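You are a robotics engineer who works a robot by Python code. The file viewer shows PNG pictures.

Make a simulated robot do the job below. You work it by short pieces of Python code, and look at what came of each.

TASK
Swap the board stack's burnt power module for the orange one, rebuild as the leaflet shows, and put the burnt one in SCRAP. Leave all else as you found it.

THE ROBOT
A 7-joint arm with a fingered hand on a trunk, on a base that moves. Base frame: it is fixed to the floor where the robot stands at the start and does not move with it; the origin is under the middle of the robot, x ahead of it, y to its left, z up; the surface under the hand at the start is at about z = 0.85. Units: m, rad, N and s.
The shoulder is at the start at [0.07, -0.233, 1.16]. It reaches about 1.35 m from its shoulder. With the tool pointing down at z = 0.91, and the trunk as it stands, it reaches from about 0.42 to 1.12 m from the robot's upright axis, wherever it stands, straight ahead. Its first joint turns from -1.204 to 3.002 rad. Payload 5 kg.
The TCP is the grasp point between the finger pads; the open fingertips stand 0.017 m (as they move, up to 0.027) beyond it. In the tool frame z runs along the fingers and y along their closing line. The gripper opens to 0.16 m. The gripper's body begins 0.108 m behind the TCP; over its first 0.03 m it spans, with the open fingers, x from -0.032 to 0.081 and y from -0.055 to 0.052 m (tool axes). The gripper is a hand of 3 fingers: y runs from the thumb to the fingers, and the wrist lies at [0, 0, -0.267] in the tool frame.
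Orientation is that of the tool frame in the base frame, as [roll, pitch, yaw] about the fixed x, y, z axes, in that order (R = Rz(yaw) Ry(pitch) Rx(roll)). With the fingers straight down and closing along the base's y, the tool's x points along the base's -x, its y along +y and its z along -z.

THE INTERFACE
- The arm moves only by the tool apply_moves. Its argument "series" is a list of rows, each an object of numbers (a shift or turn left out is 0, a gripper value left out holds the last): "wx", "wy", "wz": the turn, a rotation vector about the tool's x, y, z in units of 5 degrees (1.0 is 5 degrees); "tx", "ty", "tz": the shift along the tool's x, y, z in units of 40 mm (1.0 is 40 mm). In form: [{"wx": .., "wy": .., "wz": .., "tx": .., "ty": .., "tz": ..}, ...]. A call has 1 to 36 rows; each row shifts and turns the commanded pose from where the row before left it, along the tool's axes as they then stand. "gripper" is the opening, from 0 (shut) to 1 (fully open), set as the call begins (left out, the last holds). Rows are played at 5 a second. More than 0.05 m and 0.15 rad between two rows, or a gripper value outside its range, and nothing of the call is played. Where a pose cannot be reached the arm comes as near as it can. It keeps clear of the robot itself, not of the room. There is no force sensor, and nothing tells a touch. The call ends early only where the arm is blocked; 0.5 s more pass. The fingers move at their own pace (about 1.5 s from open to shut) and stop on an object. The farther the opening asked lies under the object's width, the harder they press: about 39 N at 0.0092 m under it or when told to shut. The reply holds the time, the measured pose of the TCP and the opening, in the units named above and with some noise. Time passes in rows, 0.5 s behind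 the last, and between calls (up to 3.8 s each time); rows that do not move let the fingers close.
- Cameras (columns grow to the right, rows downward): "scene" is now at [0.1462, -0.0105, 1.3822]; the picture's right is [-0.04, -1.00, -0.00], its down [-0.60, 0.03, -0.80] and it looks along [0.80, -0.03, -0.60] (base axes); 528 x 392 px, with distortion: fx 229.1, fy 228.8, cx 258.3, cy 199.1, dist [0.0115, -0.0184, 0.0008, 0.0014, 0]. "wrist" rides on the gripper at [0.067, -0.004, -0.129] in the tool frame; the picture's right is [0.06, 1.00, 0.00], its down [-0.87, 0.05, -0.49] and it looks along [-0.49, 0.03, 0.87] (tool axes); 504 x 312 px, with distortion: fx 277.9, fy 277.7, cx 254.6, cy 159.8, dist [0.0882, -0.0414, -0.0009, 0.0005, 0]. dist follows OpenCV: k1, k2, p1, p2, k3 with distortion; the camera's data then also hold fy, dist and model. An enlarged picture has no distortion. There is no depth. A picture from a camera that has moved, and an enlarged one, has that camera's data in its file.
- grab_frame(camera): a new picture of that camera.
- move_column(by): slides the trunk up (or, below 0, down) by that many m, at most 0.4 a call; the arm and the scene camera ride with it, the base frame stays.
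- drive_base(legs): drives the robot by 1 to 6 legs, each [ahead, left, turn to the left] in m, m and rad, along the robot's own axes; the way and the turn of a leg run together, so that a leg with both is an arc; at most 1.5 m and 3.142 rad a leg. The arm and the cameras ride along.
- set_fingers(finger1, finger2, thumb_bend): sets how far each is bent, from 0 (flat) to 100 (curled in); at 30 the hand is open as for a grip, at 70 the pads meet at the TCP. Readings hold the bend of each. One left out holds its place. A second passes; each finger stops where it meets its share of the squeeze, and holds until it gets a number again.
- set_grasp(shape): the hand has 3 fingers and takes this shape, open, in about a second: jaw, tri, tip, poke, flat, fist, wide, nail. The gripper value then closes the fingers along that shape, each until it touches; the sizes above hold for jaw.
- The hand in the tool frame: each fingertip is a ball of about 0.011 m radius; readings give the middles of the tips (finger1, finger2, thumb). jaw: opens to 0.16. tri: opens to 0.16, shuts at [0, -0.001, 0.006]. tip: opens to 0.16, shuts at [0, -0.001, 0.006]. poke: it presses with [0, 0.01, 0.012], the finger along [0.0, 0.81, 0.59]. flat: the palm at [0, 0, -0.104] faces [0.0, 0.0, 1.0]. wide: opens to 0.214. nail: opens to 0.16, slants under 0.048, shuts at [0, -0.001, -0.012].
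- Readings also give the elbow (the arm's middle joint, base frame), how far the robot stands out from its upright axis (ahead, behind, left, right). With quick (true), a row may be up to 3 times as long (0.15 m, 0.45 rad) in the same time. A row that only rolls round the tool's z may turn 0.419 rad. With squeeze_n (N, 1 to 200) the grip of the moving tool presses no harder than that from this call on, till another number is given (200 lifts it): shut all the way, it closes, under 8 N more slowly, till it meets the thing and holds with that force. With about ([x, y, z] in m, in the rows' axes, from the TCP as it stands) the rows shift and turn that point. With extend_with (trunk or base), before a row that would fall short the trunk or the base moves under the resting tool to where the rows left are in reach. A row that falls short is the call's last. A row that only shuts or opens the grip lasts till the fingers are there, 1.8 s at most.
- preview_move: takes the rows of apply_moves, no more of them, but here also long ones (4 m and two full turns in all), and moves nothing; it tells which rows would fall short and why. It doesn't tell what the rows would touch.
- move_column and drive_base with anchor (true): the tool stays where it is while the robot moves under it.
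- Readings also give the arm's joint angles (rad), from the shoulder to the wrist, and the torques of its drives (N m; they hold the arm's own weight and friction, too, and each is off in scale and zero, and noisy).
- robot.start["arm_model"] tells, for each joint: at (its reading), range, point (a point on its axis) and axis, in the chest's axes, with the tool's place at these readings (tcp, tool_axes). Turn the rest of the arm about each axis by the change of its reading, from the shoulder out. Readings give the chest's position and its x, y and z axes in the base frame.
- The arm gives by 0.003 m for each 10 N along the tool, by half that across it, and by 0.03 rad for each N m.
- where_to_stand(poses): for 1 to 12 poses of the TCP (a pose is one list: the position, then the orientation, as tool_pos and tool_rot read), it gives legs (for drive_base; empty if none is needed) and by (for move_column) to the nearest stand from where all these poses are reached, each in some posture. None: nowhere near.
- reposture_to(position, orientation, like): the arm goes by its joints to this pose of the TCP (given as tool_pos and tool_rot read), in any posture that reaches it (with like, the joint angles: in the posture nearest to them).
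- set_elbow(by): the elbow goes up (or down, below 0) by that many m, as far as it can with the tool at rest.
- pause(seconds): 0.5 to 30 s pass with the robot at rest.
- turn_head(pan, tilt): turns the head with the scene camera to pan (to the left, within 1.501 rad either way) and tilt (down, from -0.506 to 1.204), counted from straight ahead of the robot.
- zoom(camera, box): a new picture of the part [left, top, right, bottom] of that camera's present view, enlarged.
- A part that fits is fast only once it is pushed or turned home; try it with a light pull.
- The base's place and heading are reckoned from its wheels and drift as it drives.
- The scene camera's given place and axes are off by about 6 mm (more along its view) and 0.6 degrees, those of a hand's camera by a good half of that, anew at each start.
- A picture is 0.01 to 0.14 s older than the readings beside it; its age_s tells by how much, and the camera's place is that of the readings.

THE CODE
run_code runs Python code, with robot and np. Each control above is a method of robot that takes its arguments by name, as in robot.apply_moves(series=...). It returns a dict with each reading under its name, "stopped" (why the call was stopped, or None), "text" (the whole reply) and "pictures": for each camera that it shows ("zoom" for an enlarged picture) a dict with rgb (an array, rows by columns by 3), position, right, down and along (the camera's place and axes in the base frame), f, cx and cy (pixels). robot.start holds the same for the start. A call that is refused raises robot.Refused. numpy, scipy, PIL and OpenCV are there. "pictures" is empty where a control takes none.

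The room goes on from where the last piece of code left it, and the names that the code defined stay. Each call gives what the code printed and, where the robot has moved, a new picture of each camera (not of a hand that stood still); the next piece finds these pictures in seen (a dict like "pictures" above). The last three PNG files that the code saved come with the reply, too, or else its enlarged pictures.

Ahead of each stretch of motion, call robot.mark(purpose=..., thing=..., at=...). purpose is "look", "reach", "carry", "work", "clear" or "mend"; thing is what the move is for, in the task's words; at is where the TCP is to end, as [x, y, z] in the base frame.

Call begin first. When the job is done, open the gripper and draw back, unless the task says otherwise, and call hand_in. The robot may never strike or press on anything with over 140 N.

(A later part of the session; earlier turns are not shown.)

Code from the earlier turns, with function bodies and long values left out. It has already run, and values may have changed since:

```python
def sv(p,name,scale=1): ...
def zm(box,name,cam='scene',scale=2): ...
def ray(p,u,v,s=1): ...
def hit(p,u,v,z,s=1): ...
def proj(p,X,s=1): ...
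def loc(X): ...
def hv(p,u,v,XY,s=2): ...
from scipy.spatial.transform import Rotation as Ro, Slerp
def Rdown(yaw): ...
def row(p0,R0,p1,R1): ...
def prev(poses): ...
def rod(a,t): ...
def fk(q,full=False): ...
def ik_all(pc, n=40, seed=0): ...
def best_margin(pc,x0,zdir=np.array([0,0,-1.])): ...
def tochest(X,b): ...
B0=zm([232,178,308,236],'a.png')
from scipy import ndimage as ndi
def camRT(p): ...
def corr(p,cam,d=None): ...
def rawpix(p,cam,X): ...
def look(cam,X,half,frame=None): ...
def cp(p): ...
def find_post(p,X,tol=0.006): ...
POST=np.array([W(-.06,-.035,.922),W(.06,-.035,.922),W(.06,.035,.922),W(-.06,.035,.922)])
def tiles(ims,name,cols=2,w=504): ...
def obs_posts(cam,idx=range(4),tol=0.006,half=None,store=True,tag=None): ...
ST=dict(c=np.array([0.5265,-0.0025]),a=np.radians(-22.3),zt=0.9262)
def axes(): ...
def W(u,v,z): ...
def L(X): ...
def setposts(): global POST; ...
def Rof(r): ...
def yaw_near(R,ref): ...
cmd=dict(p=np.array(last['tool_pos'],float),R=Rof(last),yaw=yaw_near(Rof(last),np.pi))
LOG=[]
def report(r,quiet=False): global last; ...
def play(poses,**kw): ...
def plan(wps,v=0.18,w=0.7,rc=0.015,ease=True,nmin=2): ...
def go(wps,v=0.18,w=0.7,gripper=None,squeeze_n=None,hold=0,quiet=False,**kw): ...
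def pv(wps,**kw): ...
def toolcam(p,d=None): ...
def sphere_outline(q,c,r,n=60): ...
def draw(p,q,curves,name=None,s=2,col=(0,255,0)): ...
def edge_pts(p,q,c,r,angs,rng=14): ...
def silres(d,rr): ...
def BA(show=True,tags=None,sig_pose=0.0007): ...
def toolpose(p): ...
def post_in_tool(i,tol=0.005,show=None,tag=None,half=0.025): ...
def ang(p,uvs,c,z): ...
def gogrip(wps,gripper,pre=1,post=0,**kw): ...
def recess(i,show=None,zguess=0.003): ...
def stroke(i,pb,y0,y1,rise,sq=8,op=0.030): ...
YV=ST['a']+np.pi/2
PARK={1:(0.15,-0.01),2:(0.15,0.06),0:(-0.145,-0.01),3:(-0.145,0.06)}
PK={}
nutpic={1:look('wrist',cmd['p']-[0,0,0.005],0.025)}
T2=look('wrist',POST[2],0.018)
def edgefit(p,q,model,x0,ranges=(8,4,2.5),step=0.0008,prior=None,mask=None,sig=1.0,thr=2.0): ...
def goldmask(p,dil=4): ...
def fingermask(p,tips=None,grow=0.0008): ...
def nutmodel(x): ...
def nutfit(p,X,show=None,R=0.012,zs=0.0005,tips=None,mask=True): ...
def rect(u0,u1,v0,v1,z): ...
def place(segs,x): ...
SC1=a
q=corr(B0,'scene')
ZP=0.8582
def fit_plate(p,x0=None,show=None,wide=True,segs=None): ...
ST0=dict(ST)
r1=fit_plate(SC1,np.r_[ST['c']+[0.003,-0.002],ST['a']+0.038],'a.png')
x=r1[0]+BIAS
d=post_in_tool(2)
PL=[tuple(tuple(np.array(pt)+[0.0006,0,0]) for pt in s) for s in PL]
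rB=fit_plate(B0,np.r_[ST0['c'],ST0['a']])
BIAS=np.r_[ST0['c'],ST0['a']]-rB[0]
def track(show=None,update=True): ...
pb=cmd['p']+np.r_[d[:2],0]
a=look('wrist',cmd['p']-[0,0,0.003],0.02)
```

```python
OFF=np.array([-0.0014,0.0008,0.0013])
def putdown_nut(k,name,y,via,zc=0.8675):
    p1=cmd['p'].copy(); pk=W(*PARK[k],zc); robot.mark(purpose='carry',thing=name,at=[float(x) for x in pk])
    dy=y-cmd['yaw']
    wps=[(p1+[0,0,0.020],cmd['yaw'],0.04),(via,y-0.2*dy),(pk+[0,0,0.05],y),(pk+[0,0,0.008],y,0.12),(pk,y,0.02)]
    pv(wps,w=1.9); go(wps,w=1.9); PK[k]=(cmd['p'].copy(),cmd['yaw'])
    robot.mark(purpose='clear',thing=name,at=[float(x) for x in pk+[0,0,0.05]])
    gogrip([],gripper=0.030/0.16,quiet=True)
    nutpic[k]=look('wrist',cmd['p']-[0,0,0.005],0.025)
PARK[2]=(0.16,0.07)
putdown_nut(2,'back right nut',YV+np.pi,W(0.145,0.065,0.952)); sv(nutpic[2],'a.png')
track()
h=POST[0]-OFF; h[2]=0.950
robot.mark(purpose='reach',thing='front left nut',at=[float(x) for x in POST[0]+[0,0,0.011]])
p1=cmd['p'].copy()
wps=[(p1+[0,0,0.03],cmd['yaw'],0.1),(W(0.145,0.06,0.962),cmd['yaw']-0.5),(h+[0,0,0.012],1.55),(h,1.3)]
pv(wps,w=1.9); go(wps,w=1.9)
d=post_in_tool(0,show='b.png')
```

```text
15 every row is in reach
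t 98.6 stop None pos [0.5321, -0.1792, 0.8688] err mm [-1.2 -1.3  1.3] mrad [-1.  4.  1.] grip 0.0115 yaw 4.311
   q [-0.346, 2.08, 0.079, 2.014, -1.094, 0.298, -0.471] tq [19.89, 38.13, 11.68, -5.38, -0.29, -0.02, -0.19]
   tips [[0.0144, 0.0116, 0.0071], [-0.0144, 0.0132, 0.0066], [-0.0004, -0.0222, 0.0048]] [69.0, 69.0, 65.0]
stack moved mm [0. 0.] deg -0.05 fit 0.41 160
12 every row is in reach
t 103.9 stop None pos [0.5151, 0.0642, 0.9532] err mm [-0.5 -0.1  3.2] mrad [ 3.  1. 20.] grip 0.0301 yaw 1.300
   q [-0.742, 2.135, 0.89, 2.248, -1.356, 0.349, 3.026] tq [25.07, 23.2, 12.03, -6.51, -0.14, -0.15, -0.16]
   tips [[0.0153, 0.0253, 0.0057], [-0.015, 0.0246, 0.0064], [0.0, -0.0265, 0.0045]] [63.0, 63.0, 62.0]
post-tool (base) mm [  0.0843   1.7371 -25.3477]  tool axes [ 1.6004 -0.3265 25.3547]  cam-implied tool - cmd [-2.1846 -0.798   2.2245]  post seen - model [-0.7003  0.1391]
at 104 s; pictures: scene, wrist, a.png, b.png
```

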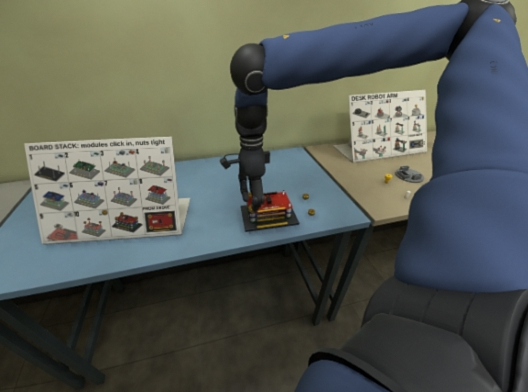

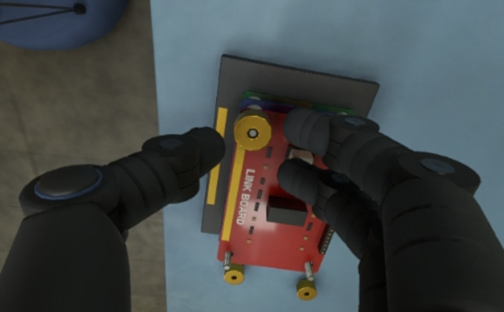

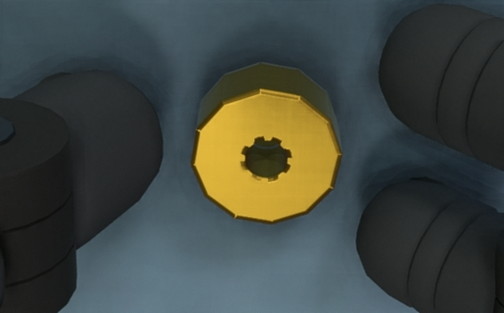

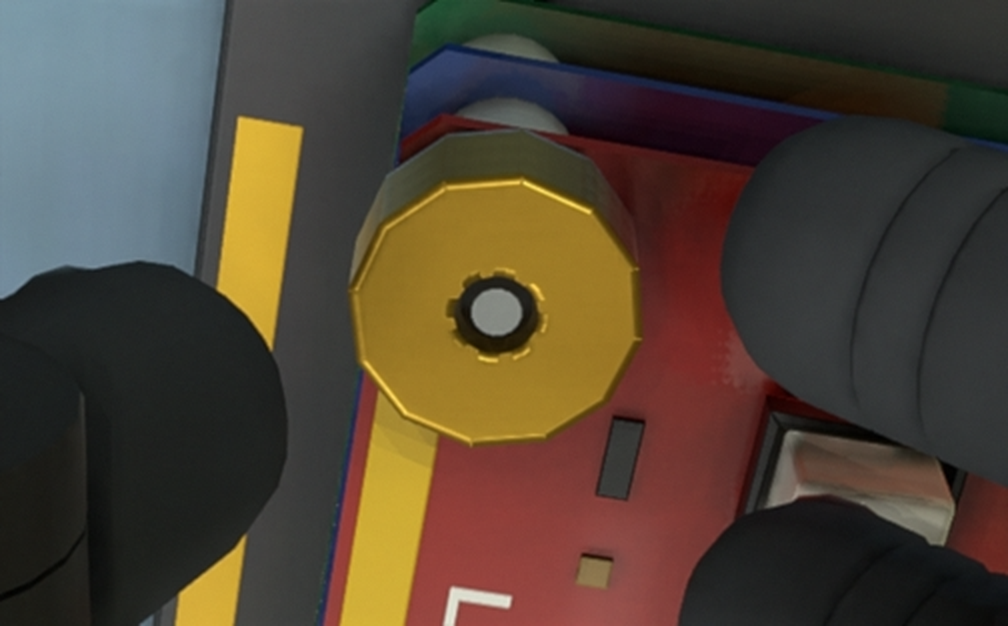

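```python
T0_=look('wrist',POST[0],0.018); print('home angle',nutfit(T0_,POST[0]+[0,0,0.0003],R=0.0118,zs=0.0001,mask=False), np.degrees(ST['a']))
pb=np.r_[cmd['p'][:2]+d[:2],0.9362]
RIM=dict(finger1=70.5,finger2=70.5,thumb_bend=65.6)
report(robot.set_fingers(**RIM))
go([(pb+[0,0,0.008],1.42),(pb,1.42,0.02)],v=0.04)
d=post_in_tool(0,show='a.png',half=0.025)
a=look('scene',POST[0],0.035); sv(a,'b.png',2)
```

```text
home angle (array([0.513 , 0.0635, 0.9233]), np.float64(8.790827565889558), 0.42898362003264867, 128) -21.040863068268873
t 105.2 stop None pos [0.5153, 0.0647, 0.9533] err mm [-0.3  0.4  3.3] mrad [ 1.  3. 20.] grip 0.0231 yaw 1.300
   q [-0.74, 2.136, 0.888, 2.244, -1.358, 0.353, 3.023] tq [25.28, 22.66, 12.13, -6.26, -0.15, -0.02, -0.22]
   tips [[0.0147, 0.0122, 0.0073], [-0.0154, 0.0128, 0.0071], [0.0003, -0.0215, 0.0051]] [69.0, 69.0, 65.0]
t 106.4 stop None pos [0.5143, 0.0658, 0.9413] err mm [-1.4 -0.3  5.1] mrad [-0. -1. 22.] grip 0.0208 yaw 1.420
   q [-0.663, 2.187, 0.745, 2.255, -1.248, 0.342, 2.918] tq [23.25, 22.82, 10.47, -4.62, 0.21, 0.59, -0.22]
   tips [[0.0155, 0.0104, 0.0073], [-0.0146, 0.0108, 0.0065], [0.0003, -0.0215, 0.0051]] [70.0, 70.0, 65.0]
post-tool (base) mm [ -0.0263  -1.2139 -13.7014]  tool axes [-1.2158  0.0716 13.7011]  cam-implied tool - cmd [-0.2685  0.3087  4.3783]  post seen - model [1.1895 0.0319]
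at 106 s; pictures: scene, wrist, a.png, b.png
```

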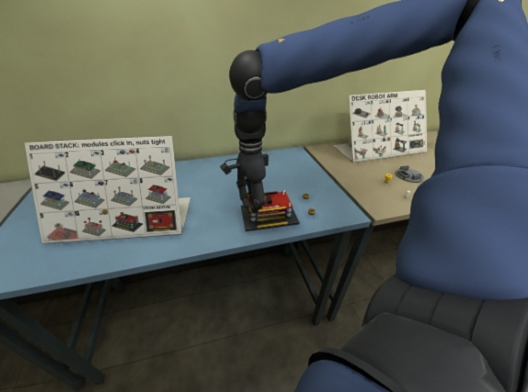

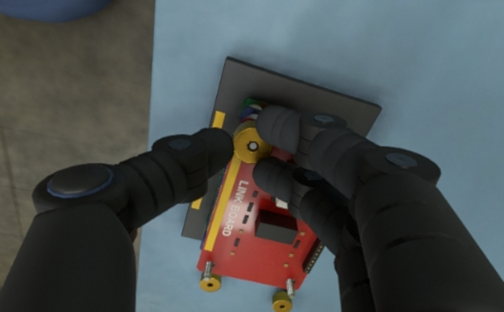

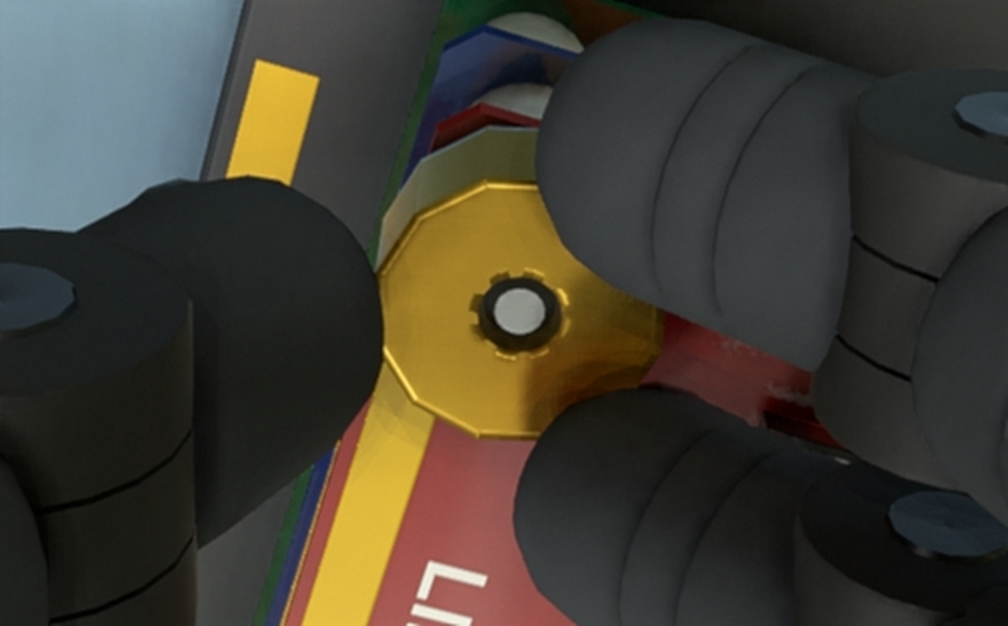

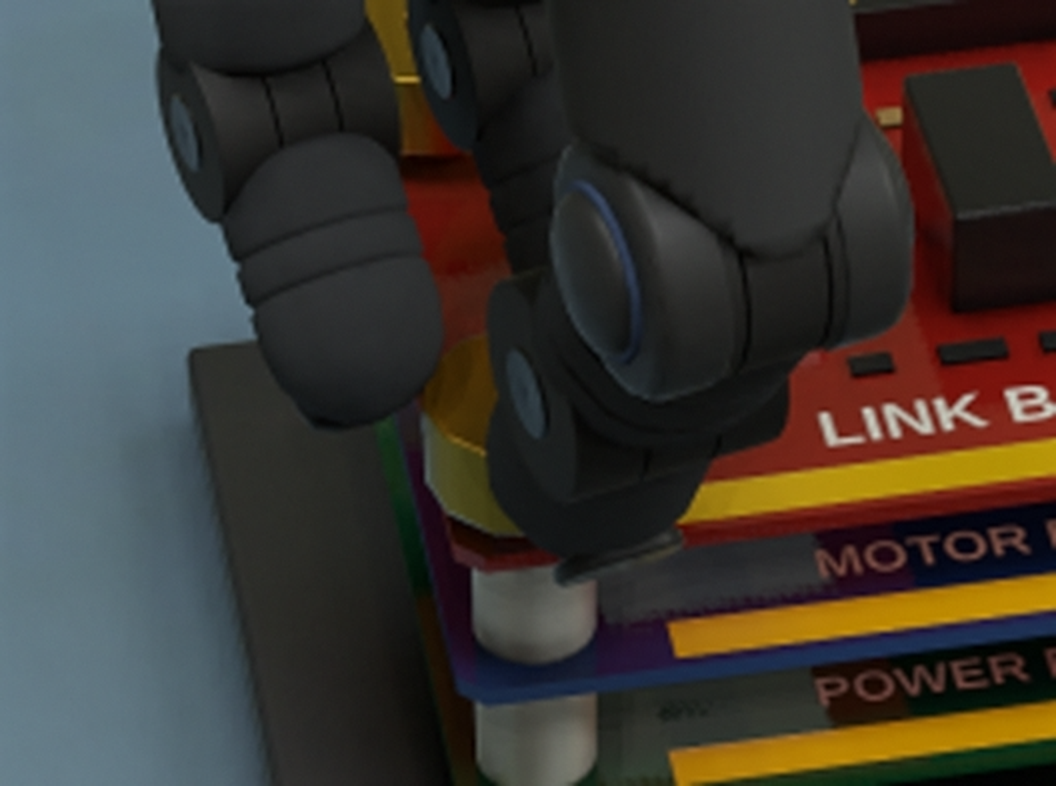

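```python
robot.mark(purpose='work',thing='front left nut',at=[float(x) for x in cmd['p']])
pb=cmd['p']+np.r_[d[:2],-0.0005]
play([(pb,1.42)]*3+[(pb,1.42+0.12*k*(k+1)/2) for k in (1,2,3)]+[(pb+[0,0,0.0001*k],2.14+0.4*k) for k in range(1,13)]+[(pb+[0,0,0.0012],7.15)],gripper=0.0,squeeze_n=8,quick=True)
track(); a=look('wrist',POST[0],0.02); sv(a,'a.png',2)
```

```text
t 110.8 stop None pos [0.5163, 0.0635, 0.9413] err mm [ 0.7 -1.4  4.4] mrad [-0.  1. 27.] grip 0.0043 yaw 7.150
   q [-0.504, 2.327, 0.476, 2.26, -1.023, 0.382, -2.793] tq [22.25, 23.77, 10.03, -4.02, 1.42, 1.09, -0.02]
   tips [[0.0148, 0.0076, 0.0064], [-0.0151, 0.008, 0.0055], [-0.0002, -0.012, 0.0023]] [71.0, 71.0, 68.0]
stack moved mm [-0.1 -0.1] deg 0.16 fit 0.47 159
at 111 s; pictures: scene, wrist, a.png
```

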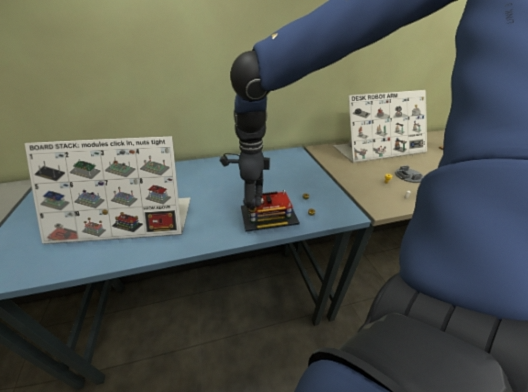

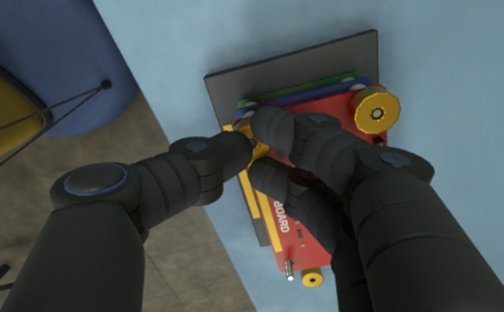

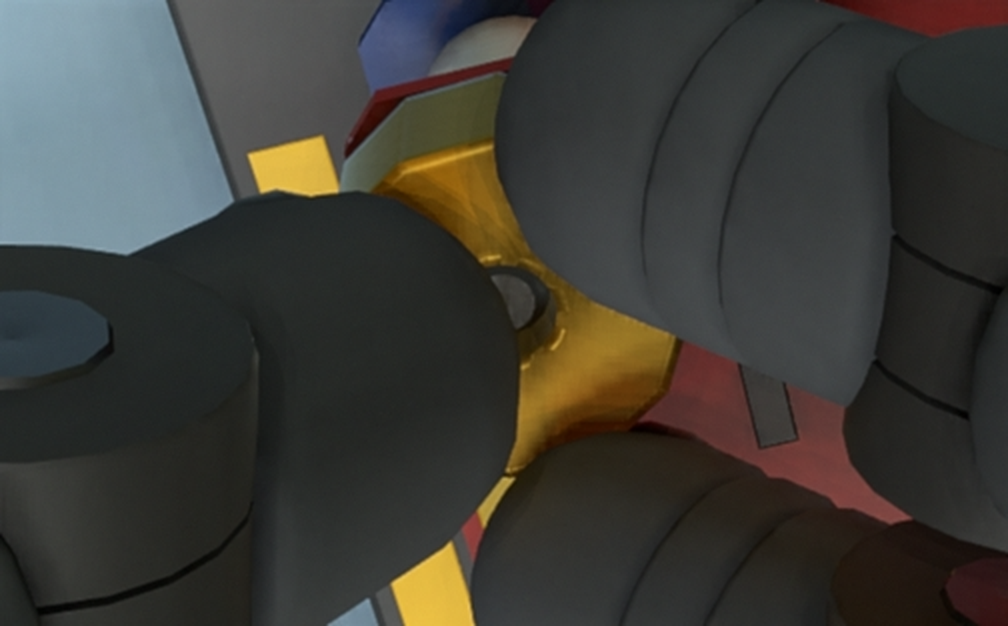

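```python
def clutch(i,top,y0,y1,zoff,press=0.0035,lift=0.0065):
    """lift off, wind to y0, press on the nut's top, turn to y1; top = nut top at the start; zoff = reached - commanded z"""
    xy=cmd['p'][:2].copy(); ze=top+0.0145-zoff; yc=cmd['yaw']; s=np.sign(y1-y0); rise=(y1-y0)/(2*np.pi)*0.001
    P=lambda z:np.r_[xy,z]
    go([(P(ze+lift),yc,0.03),(P(ze+lift),y0),(P(ze-press),y0,0.03)],w=2.1,quiet=True)
    a=look('wrist',POST[i],0.02)
    go([(P(ze-press+rise),y1)],w=2.1)
    b=look('wrist',POST[i],0.02); track()
    return a,b
a,b=clutch(0,0.9282,1.42,7.15,0.0025)
a2,b2=clutch(0,0.9291,1.42,7.15,0.0025)
tiles([x['rgb'] for x in (a,b,a2,b2)],'a.png')
```

```text
t 118.7 stop None pos [0.5152, 0.0652, 0.9464] err mm [-0.4  0.3  8.8] mrad [ 4.  1. 16.] grip 0.0 yaw 7.150
   q [-0.492, 2.328, 0.471, 2.258, -1.016, 0.393, -2.786] tq [17.5, 22.68, 5.21, -4.51, -0.27, 0.01, -0.25]
   tips [[0.0151, 0.0027, 0.0056], [-0.0143, 0.0038, 0.0046], [-0.0005, -0.0078, 0.0032]] [72.0, 72.0, 71.0]
stack moved mm [ 0.3 -0.2] deg -0.10 fit 0.43 158
t 126.8 stop None pos [0.516, 0.0649, 0.9473] err mm [0.4 0.  8.8] mrad [ 4. -1. 19.] grip 0.0 yaw 7.150
   q [-0.478, 2.346, 0.443, 2.258, -0.99, 0.396, -2.786] tq [17.18, 22.91, 5.25, -4.51, 0.31, 0.05, -0.26]
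   tips [[0.0152, 0.0032, 0.0055], [-0.0149, 0.0035, 0.0061], [-0.0008, -0.0083, 0.0048]] [72.0, 72.0, 71.0]
stack moved mm [-0.1 -0. ] deg 0.09 fit 0.43 162
at 127 s; pictures: scene, wrist, a.png
```

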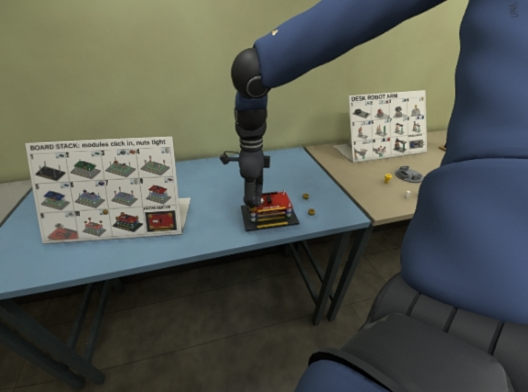

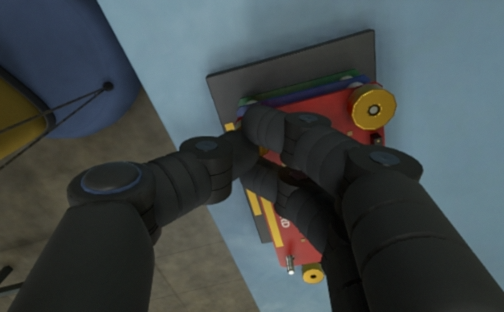

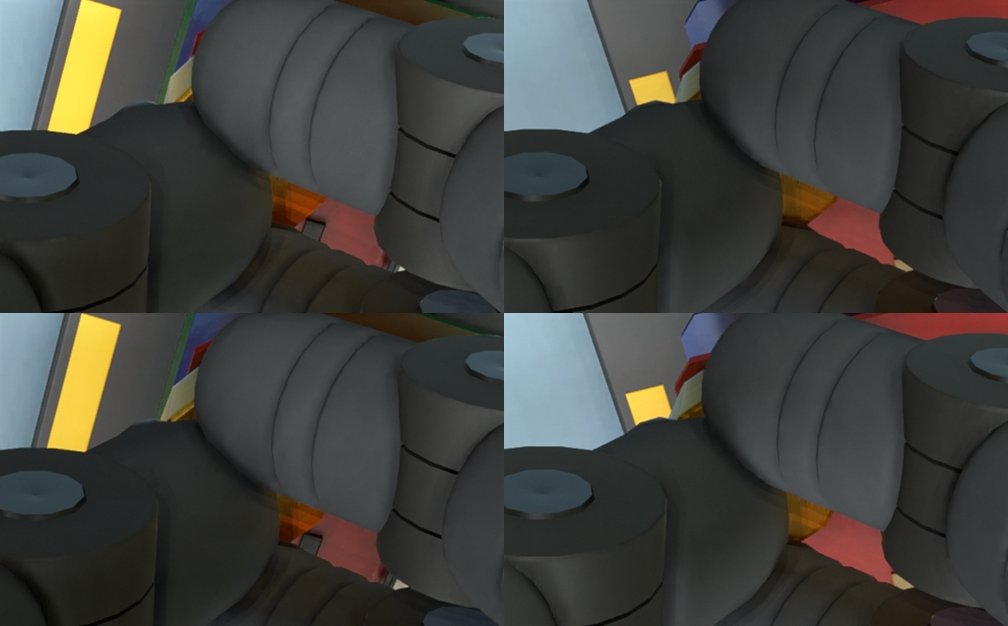

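```python
xy=cmd['p'][:2].copy()
go([(np.r_[xy,0.949],7.15)],v=0.05,quiet=True)
go([(np.r_[xy,0.947],4.72)],w=2.05,gripper=0.029/0.16)
print('recess',recess(0,'a.png',0.003)); d=post_in_tool(0,show='b.png')
```

```text
t 129.9 stop None pos [0.514, 0.0646, 0.9494] err mm [-1.6 -0.3  2.4] mrad [ 4.  1. 24.] grip 0.0296 yaw 4.720
   q [-0.581, 2.231, 0.641, 2.255, -1.175, 0.374, -0.38] tq [25.05, 24.9, 11.36, -6.49, -0.25, 0.03, -0.22]
   tips [[0.0155, 0.0258, 0.0061], [-0.0155, 0.0252, 0.0061], [0.0, -0.0259, 0.0045]] [63.0, 63.0, 62.0]
recess 2.7685741173349987
post-tool (base) mm [  0.2024  -0.0159 -23.0698]  tool axes [ 0.0705 -0.2314 23.0694]  cam-implied tool - cmd [-2.1744 -0.573   2.9467]  post seen - model [-0.4611 -0.5512]
at 130 s; pictures: scene, wrist, a.png, b.png
```

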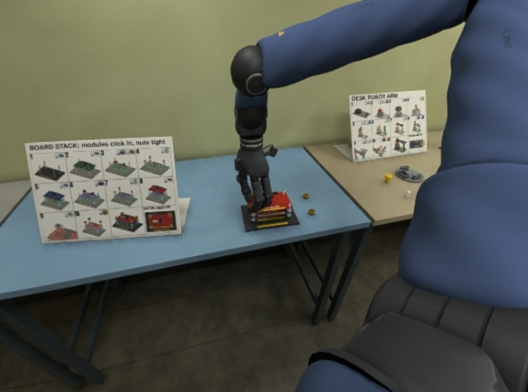

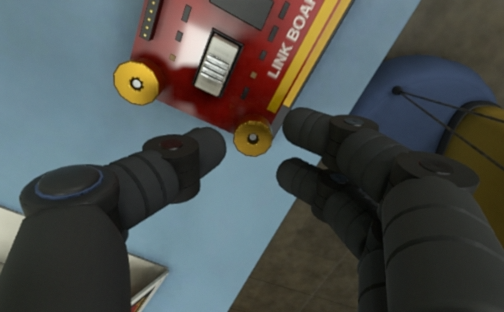

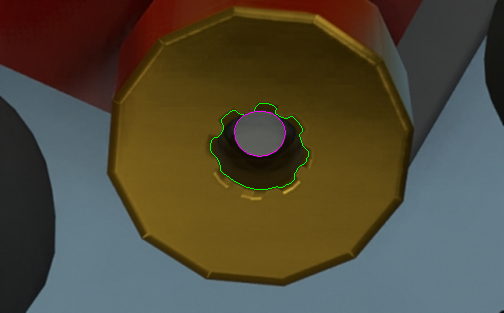

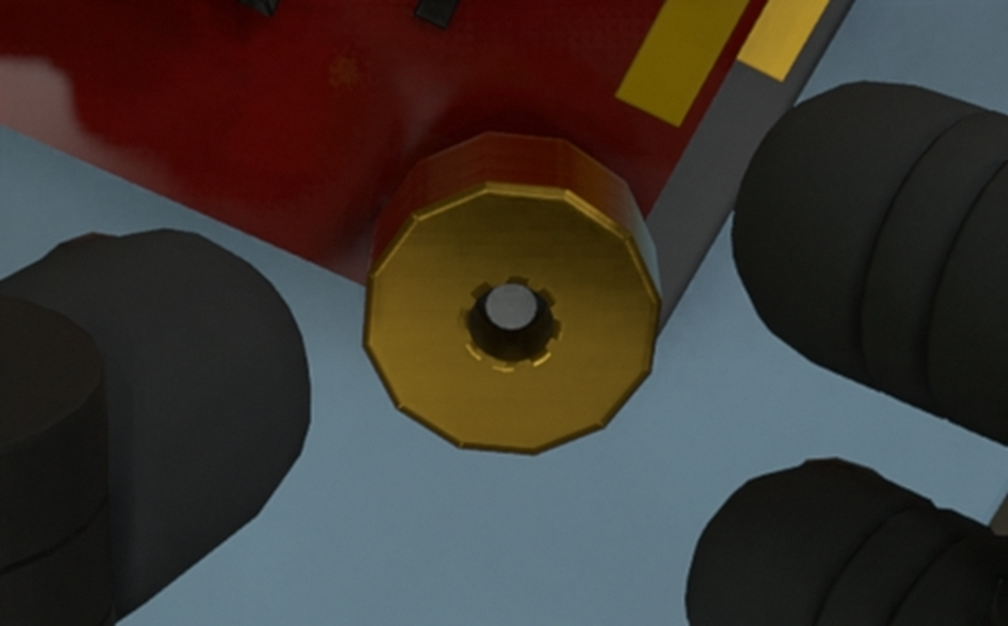

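```python
def nutphase(p,X,mask=True):
    """angle of the nut (deg, mod 90) against the stack's V axis, from the 12 corners and 8 notches"""
    c,a12,res,n=nutfit(p,X,R=0.0118,zs=0.00002,mask=mask); q=cp(p); th=np.radians(np.arange(0,360,2.0)); g=p['rgb'].astype(float).sum(2)
    def ring(r):
        uv=np.array([proj(q,c+[r*np.cos(t),r*np.sin(t),0]) for t in th]); return ndi.map_coordinates(g,[uv[:,1],uv[:,0]],order=1)
    ref=ring(0.0050); dv=np.mean([np.abs(ring(r)-ref) for r in (0.0036,0.00375,0.0039)],0)/ref; dv=np.minimum(dv,0.25)
    z=(dv*np.exp(8j*th)).sum(); a8=np.degrees(np.angle(z))/8
    a=np.degrees(ST['a']); return (a12-a)%30,(a8-a)%45,abs(z)/dv.sum(),c
print(nutphase(T0_,POST[0]+[0,0,0.0003],False))
a=look('wrist',POST[0]+[0,0,0.003],0.018); print(nutphase(a,POST[0]+[0,0,0.003]))
_a=ST['a']; ST['a']=ST0['a']; print(nutphase(T2,np.r_[0.5314,-0.0702,0.9272],False)); ST['a']=_a
```

```text
(np.float64(29.671952670398866), np.float64(44.48398213231627), np.float64(0.35034918393526115), array([0.513 , 0.0635, 0.9232]))
(np.float64(5.1767534186514865), np.float64(19.22939500993411), np.float64(0.3385042120445713), array([0.5135, 0.0646, 0.9299]))
(np.float64(0.30373178862751615), np.float64(43.98161454753621), np.float64(0.3330727756775827), array([ 0.5316, -0.0702,  0.9272]))
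at 130 s; pictures: 289_zoom.png
```

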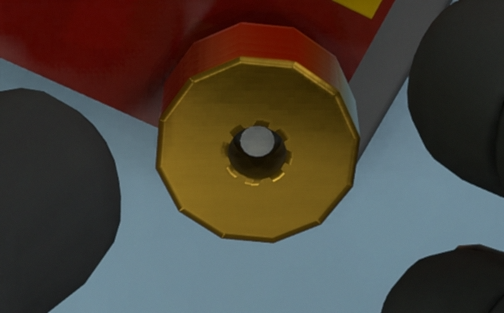

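```python
pb=np.r_[cmd['p'][:2]+d[:2],0.9326]
go([(pb,4.72)],v=0.04,quiet=True); post_in_tool(0)
gogrip([(pb+[0,0,0.0012],5.7),(pb+[0,0,0.0020],7.15),(pb+[0,0,0.0045],7.15,0.015)],gripper=0.0,squeeze_n=8,w=1.6)
track(); a=look('wrist',cmd['p']-[0,0,0.003],0.02); sv(a,'b.png',2)
```

```text
post-tool (base) mm [ 1.0216  0.1598 -9.5616]  tool axes [-0.1059 -1.0501  9.5592]  cam-implied tool - cmd [-3.1117  1.0827  3.8384]  post seen - model [-0.3769  1.2643]
t 134.6 stop None pos [0.5143, 0.0643, 0.9422] err mm [-1.5 -0.6  5.1] mrad [ 2.  2. 25.] grip 0.0129 yaw 7.150
   q [-0.538, 2.286, 0.538, 2.26, -1.08, 0.372, -2.8] tq [23.09, 24.61, 10.77, -6.51, 0.63, 0.04, -0.25]
   tips [[0.0147, 0.0125, 0.0048], [-0.0157, 0.01, 0.0053], [-0.0001, -0.019, 0.0032]] [70.0, 70.0, 65.0]
stack moved mm [-0.3  0.1] deg -0.12 fit 0.43 160
at 135 s; pictures: scene, wrist, b.png
```

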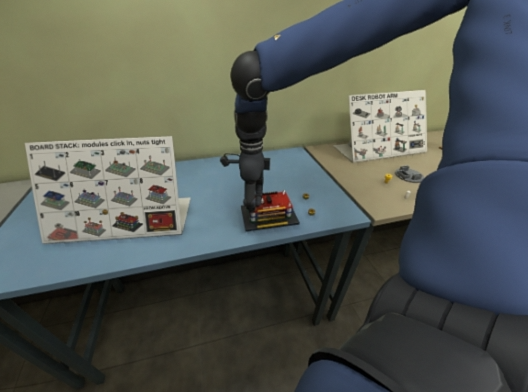

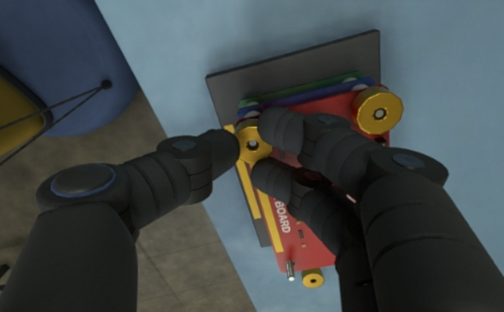

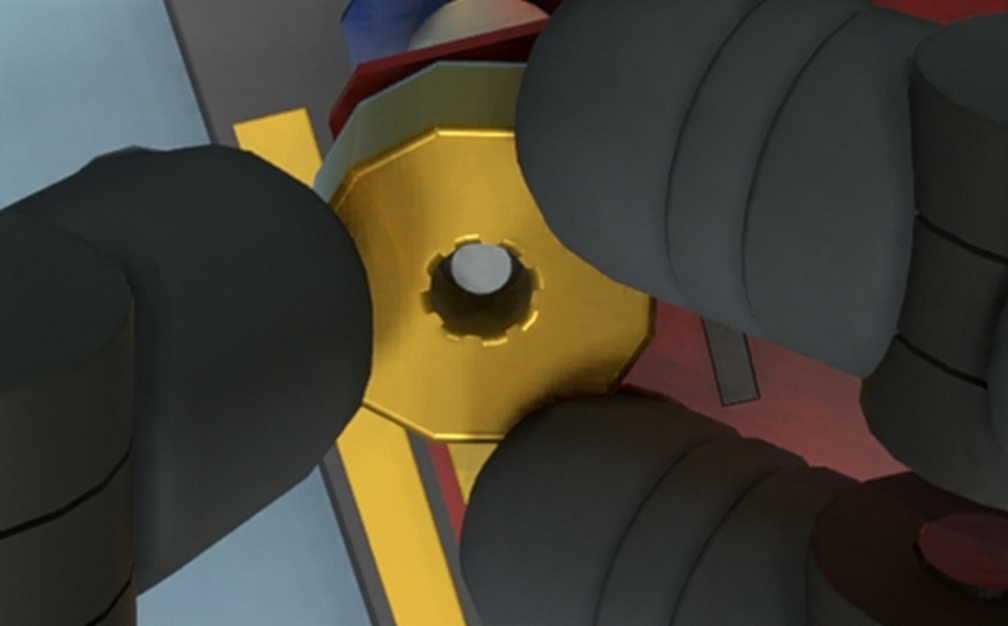

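```python
a=look('wrist',POST[0]+[0,0,0.003],0.018); print(nutphase(a,POST[0]+[0,0,0.0035])); print(recess(0,'a.png',0.003))
a=look('scene',POST[0],0.035); sv(a,'b.png',2)
for l in LOG[-14:]:
    p,R=fk(np.array(l['joint angles'])); cR=np.array(l['chest axes']).T; c0=np.array(l['chest position']); print(l['t'],l['tool_pos'],(c0+cR@p-l['tool_pos'])*1000,l['chest position'])
```

```text
(np.float64(29.6059583963997), np.float64(43.387454575075644), np.float64(0.2547113668688452), array([0.5145, 0.0653, 0.9304]))
3.5130237034531886
98.6 [0.5321, -0.1792, 0.8688] [-3.0088  5.4423  4.0899] [-0.0829, 0.3798, 1.1592]
100.1 [0.5319, -0.1791, 0.8689] [-2.2826  5.4427  5.1151] [-0.083, 0.3798, 1.1592]
103.9 [0.5151, 0.0642, 0.9532] [-3.9973  5.226   4.3852] [-0.0823, 0.3809, 1.1615]
105.2 [0.5153, 0.0647, 0.9533] [-4.4128  2.7968  3.8744] [-0.0832, 0.3802, 1.1598]
106.4 [0.5143, 0.0658, 0.9413] [-2.5373  3.9433  4.5712] [-0.0834, 0.3804, 1.1599]
110.8 [0.5163, 0.0635, 0.9413] [-3.3685  3.6741  5.2089] [-0.0821, 0.3799, 1.1607]
114.9 [0.5129, 0.0645, 0.9453] [-4.2575  4.0638  3.0215] [-0.0849, 0.3808, 1.1593]
118.7 [0.5152, 0.0652, 0.9464] [-4.2298  4.2479  4.1327] [-0.085, 0.3811, 1.159]
123.0 [0.5138, 0.0656, 0.9462] [-4.0104  3.6964  3.6315] [-0.085, 0.3809, 1.159]
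126.8 [0.516, 0.0649, 0.9473] [-4.6866  3.4523  3.9475] [-0.0851, 0.3812, 1.1596]
127.9 [0.5143, 0.0647, 0.9518] [-2.2729  3.7889  4.1115] [-0.0822, 0.3807, 1.1599]
129.9 [0.514, 0.0646, 0.9494] [-1.6362  3.8849  4.6901] [-0.082, 0.3804, 1.1601]
130.9 [0.5131, 0.0661, 0.9365] [-0.594   3.2197  4.6668] [-0.0819, 0.3804, 1.1601]
134.6 [0.5143, 0.0643, 0.9422] [-2.0935  4.61    2.5405] [-0.0822, 0.3806, 1.1597]
at 135 s; pictures: a.png, b.png
```

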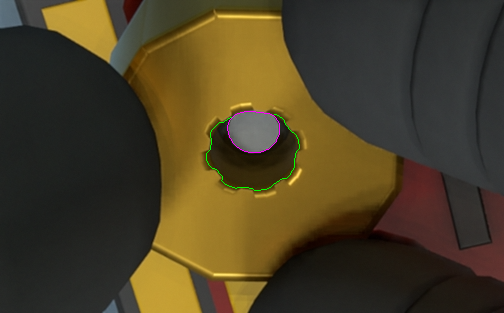

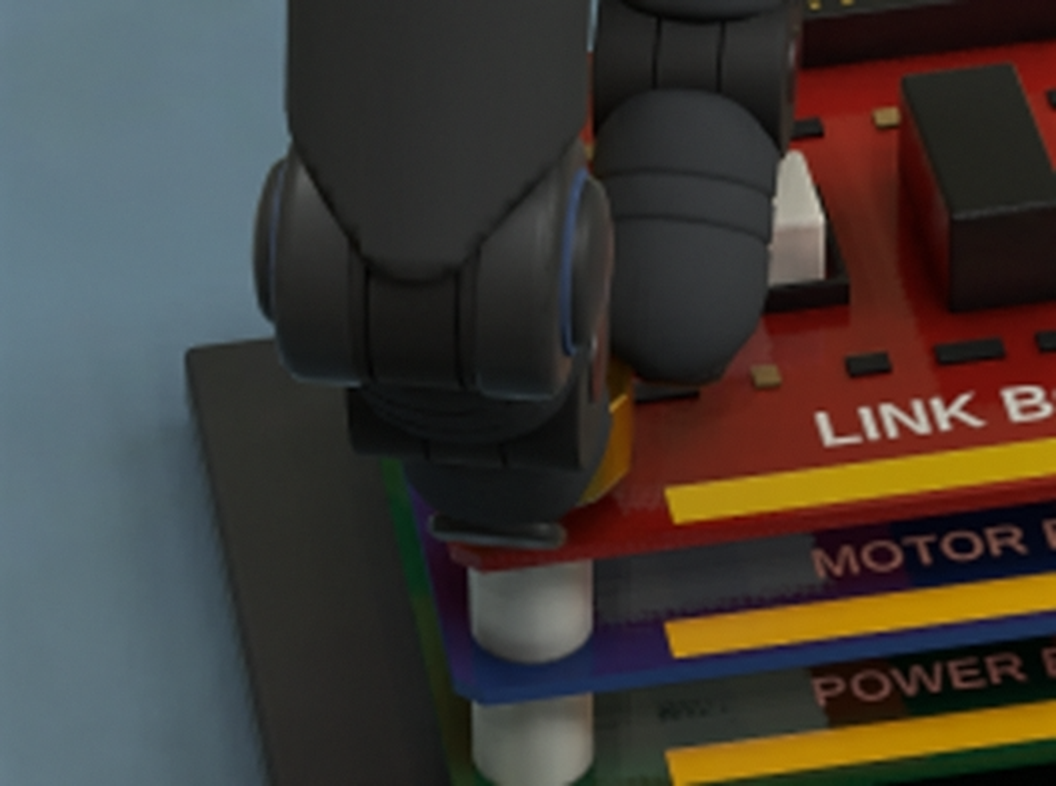

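```python
robot.mark(purpose='mend',thing='front left nut',at=[float(x) for x in POST[0]+[0,0,0.007]])
xy=cmd['p'][:2].copy()
play([(np.r_[xy,0.941],7.15),(np.r_[xy,0.944],7.1)]+[(np.r_[xy,0.944],y) for y in (6.85,6.45,6.05,5.65)]+[(np.r_[xy,z],y) for z,y in ((0.941,5.3),(0.936,5.15),(0.932,5.15),(0.930,5.15))],gripper=0.029/0.16,quick=True)
d=post_in_tool(0,show='a.png')
```

```text
t 137.0 stop None pos [0.5142, 0.0649, 0.9328] err mm [-1.6  0.   2.8] mrad [ 4.  4. 29.] grip 0.0281 yaw 5.150
   q [-0.595, 2.238, 0.614, 2.258, -1.143, 0.349, -0.812] tq [25.17, 23.81, 11.13, -6.23, -0.13, -0.14, -0.25]
   tips [[0.0154, 0.0242, 0.0064], [-0.0142, 0.0255, 0.0059], [0.0004, -0.0258, 0.004]] [63.0, 63.0, 63.0]
post not found
at 137 s; pictures: scene, wrist, a.png
```

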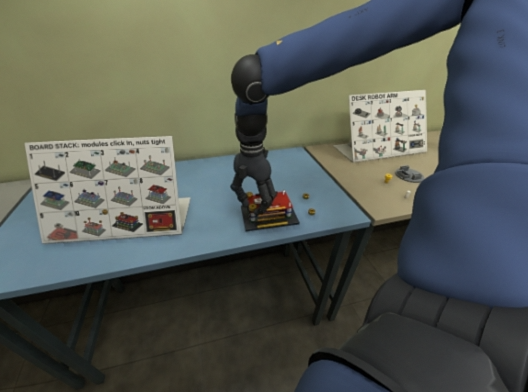

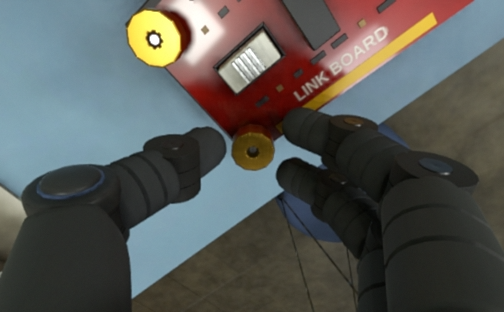

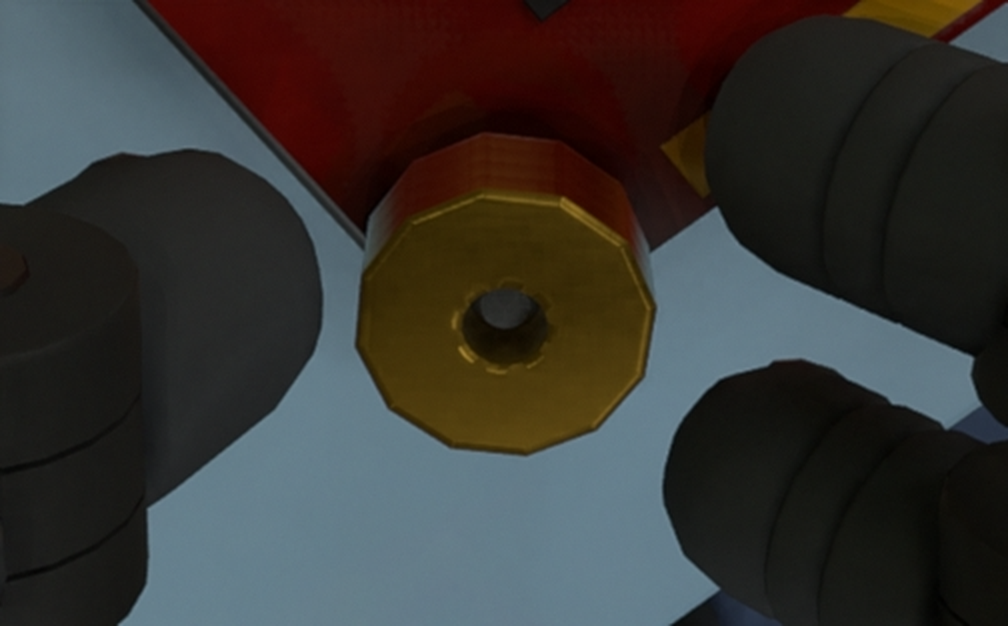

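```python
robot.mark(purpose='carry',thing='front left nut',at=[float(x) for x in W(*PARK[0],0.868)])
pb=cmd['p'].copy()
gogrip([(pb+[0,0,0.0005],5.6),(pb+[0,0,0.005],5.7,0.015)],gripper=0.0,squeeze_n=8,w=1.2)
track(); a=look('wrist',cmd['p']-[0,0,0.001],0.02); sv(a,'b.png',2)
```

```text
t 139.3 stop None pos [0.5146, 0.0652, 0.9379] err mm [-1.2  0.3  2.9] mrad [ 6.  3. 25.] grip 0.0128 yaw 5.700
   q [-0.576, 2.25, 0.595, 2.258, -1.129, 0.361, -1.356] tq [25.22, 24.94, 11.36, -6.69, -0.18, -0.02, -0.22]
   tips [[0.0148, 0.0142, 0.0065], [-0.0151, 0.0145, 0.0061], [0.0001, -0.0205, 0.0053]] [68.0, 69.0, 65.0]
stack moved mm [0.  0.1] deg 0.37 fit 0.52 151
at 139 s; pictures: scene, wrist, b.png
```

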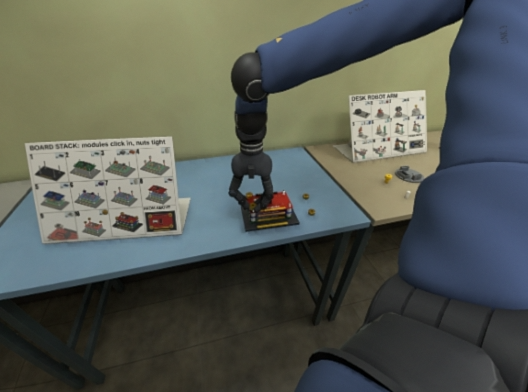

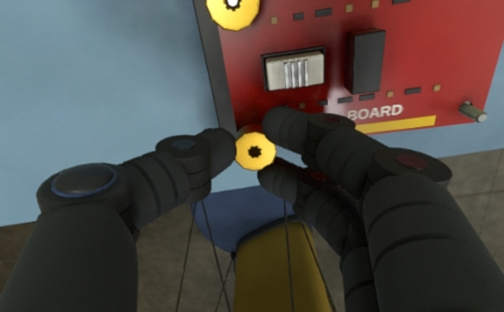

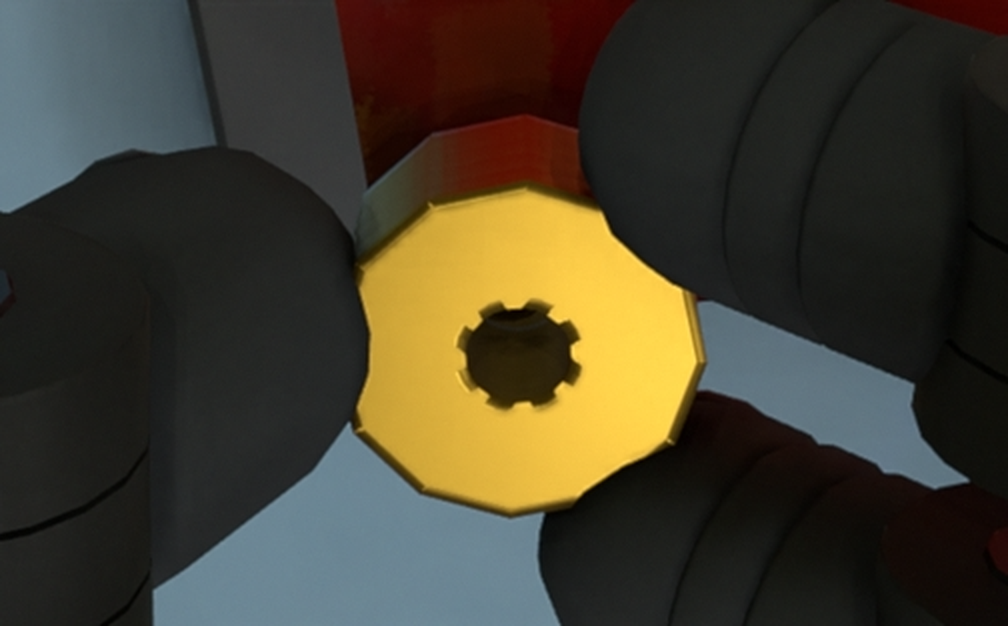

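```python
def resync(dp,dw):
    cmd['p']=cmd['p']+np.array(dp)*1e-3; cmd['R']=Ro.from_rotvec(np.array(dw)*1e-3).as_matrix()@cmd['R']; cmd['yaw']=yaw_near(cmd['R'],cmd['yaw'])
resync([-1.4,0.1,2.9],[3.5,1.8,24]); OFF=np.zeros(3)
for k in PK: PK[k]=(PK[k][0]+np.array([-0.0014,0.0,0.0014]),PK[k][1])
PARK[0]=(-0.15,-0.015); PARK[3]=(-0.15,0.07)
putdown_nut(0,'front left nut',YV+np.pi,W(-0.135,-0.02,0.955),zc=0.8677); sv(nutpic[0],'a.png')
track()
h=POST[3].copy(); h[2]=0.952
robot.mark(purpose='reach',thing='back left nut',at=[float(x) for x in POST[3]+[0,0,0.011]])
p1=cmd['p'].copy()
wps=[(p1+[0,0,0.03],cmd['yaw'],0.1),(W(-0.14,-0.01,0.962),cmd['yaw']-0.6),(h+[0,0,0.01],1.7),(h,1.45)]
pv(wps,w=1.9); go(wps,w=1.9)
d=post_in_tool(3,show='b.png')
```

```text
12 every row is in reach
t 141.9 stop None pos [0.5641, 0.1417, 0.8684] err mm [ 0.1 -0.5  0.7] mrad [ 3. -2.  3.] grip 0.0128 yaw 4.311
   q [-0.829, 2.388, 0.717, 2.173, -1.045, 0.262, 0.162] tq [30.75, 15.52, 10.13, -4.48, -0.09, 0.32, -0.23]
   tips [[0.0148, 0.0142, 0.0065], [-0.0151, 0.0145, 0.0061], [0.0001, -0.0205, 0.0053]] [68.0, 69.0, 65.0]
stack moved mm [ 0.1 -0.1] deg 0.20 fit 0.38 140
11 every row is in reach
t 146.1 stop None pos [0.5802, 0.041, 0.953] err mm [1.2 0.6 1. ] mrad [-4. -7. -6.] grip 0.031 yaw 1.450
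   q [-0.661, 2.238, 0.686, 2.094, -1.223, 0.379, 2.789] tq [28.31, 23.34, 12.25, -7.0, -0.06, -0.13, -0.19]
   tips [[0.0154, 0.0244, 0.0059], [-0.0149, 0.0252, 0.0061], [0.0002, -0.028, 0.0039]] [63.0, 63.0, 62.0]
post-tool (base) mm [  0.2995  -0.6035 -25.8851]  tool axes [-0.5873  0.2128 25.8863]  cam-implied tool - cmd [0.0511 1.3519 0.762 ]  post seen - model [0.3507 0.7483]
at 146 s; pictures: scene, wrist, a.png, b.png
```

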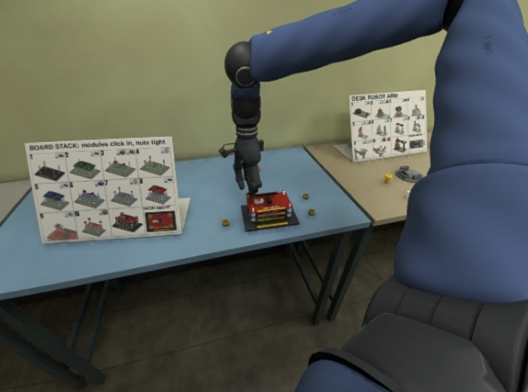

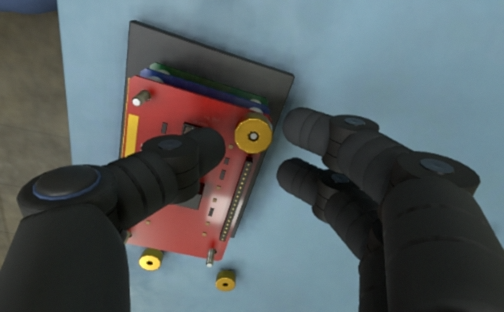

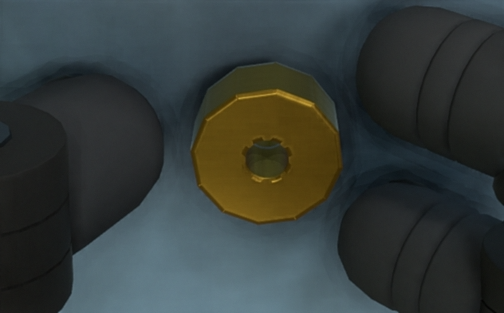

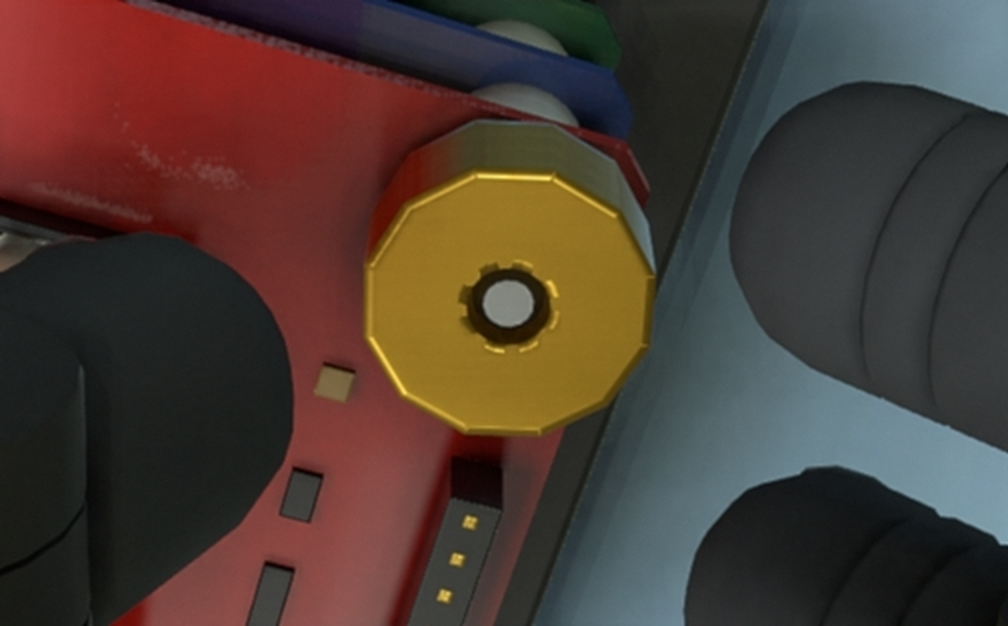

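```python
pb=np.r_[cmd['p'][:2]+d[:2],0.9378]
report(robot.set_fingers(finger1=68.5,finger2=68.5,thumb_bend=65),True)
go([(pb+[0,0,0.006],1.38),(pb,1.38,0.025)],v=0.04)
d=post_in_tool(3,show='a.png')
robot.mark(purpose='work',thing='back left nut',at=[float(x) for x in cmd['p']])
pb=cmd['p']+np.r_[0.7*d[:2],0]
play([(pb,1.38)]*3+[(pb,1.38+0.12*k*(k+1)/2) for k in (1,2,3)]+[(pb+[0,0,0.0001*k],2.10+0.4*k) for k in range(1,13)]+[(pb+[0,0,0.0012],7.1)],gripper=0.0,squeeze_n=8,quick=True)
track(); a=look('wrist',POST[3],0.02); sv(a,'b.png',2)
```

```text
t 148.4 stop None pos [0.5795, 0.0393, 0.9388] err mm [ 0.2 -0.5  1. ] mrad [-2. -4.  7.] grip 0.025 yaw 1.380
   q [-0.682, 2.234, 0.679, 2.098, -1.208, 0.358, 2.85] tq [27.98, 23.15, 12.43, -7.01, -0.11, -0.13, -0.24]
   tips [[0.0151, 0.0155, 0.0056], [-0.0152, 0.0154, 0.0059], [0.0001, -0.022, 0.0055]] [68.0, 68.0, 65.0]
post-tool (base) mm [  0.6135   0.0716 -11.4639]  tool axes [ 0.1843  0.5137 11.4676]  cam-implied tool - cmd [0.2842 0.7035 0.5408]  post seen - model [1.1972 0.1715]
t 153.6 stop None pos [0.5797, 0.0394, 0.9397] err mm [-0.  -0.4  0.7] mrad [ 1. -2.  2.] grip 0.0042 yaw 7.100
   q [-0.494, 2.463, 0.307, 2.112, -0.845, 0.449, -2.801] tq [24.43, 22.1, 8.13, -7.85, 0.47, -0.14, -0.22]
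   tips [[0.0148, 0.0083, 0.0061], [-0.0151, 0.0082, 0.0056], [-0.0003, -0.012, 0.0027]] [70.0, 71.0, 68.0]
stack moved mm [-0.1  0.1] deg -0.77 fit 0.40 152
at 154 s; pictures: scene, wrist, a.png, b.png
```

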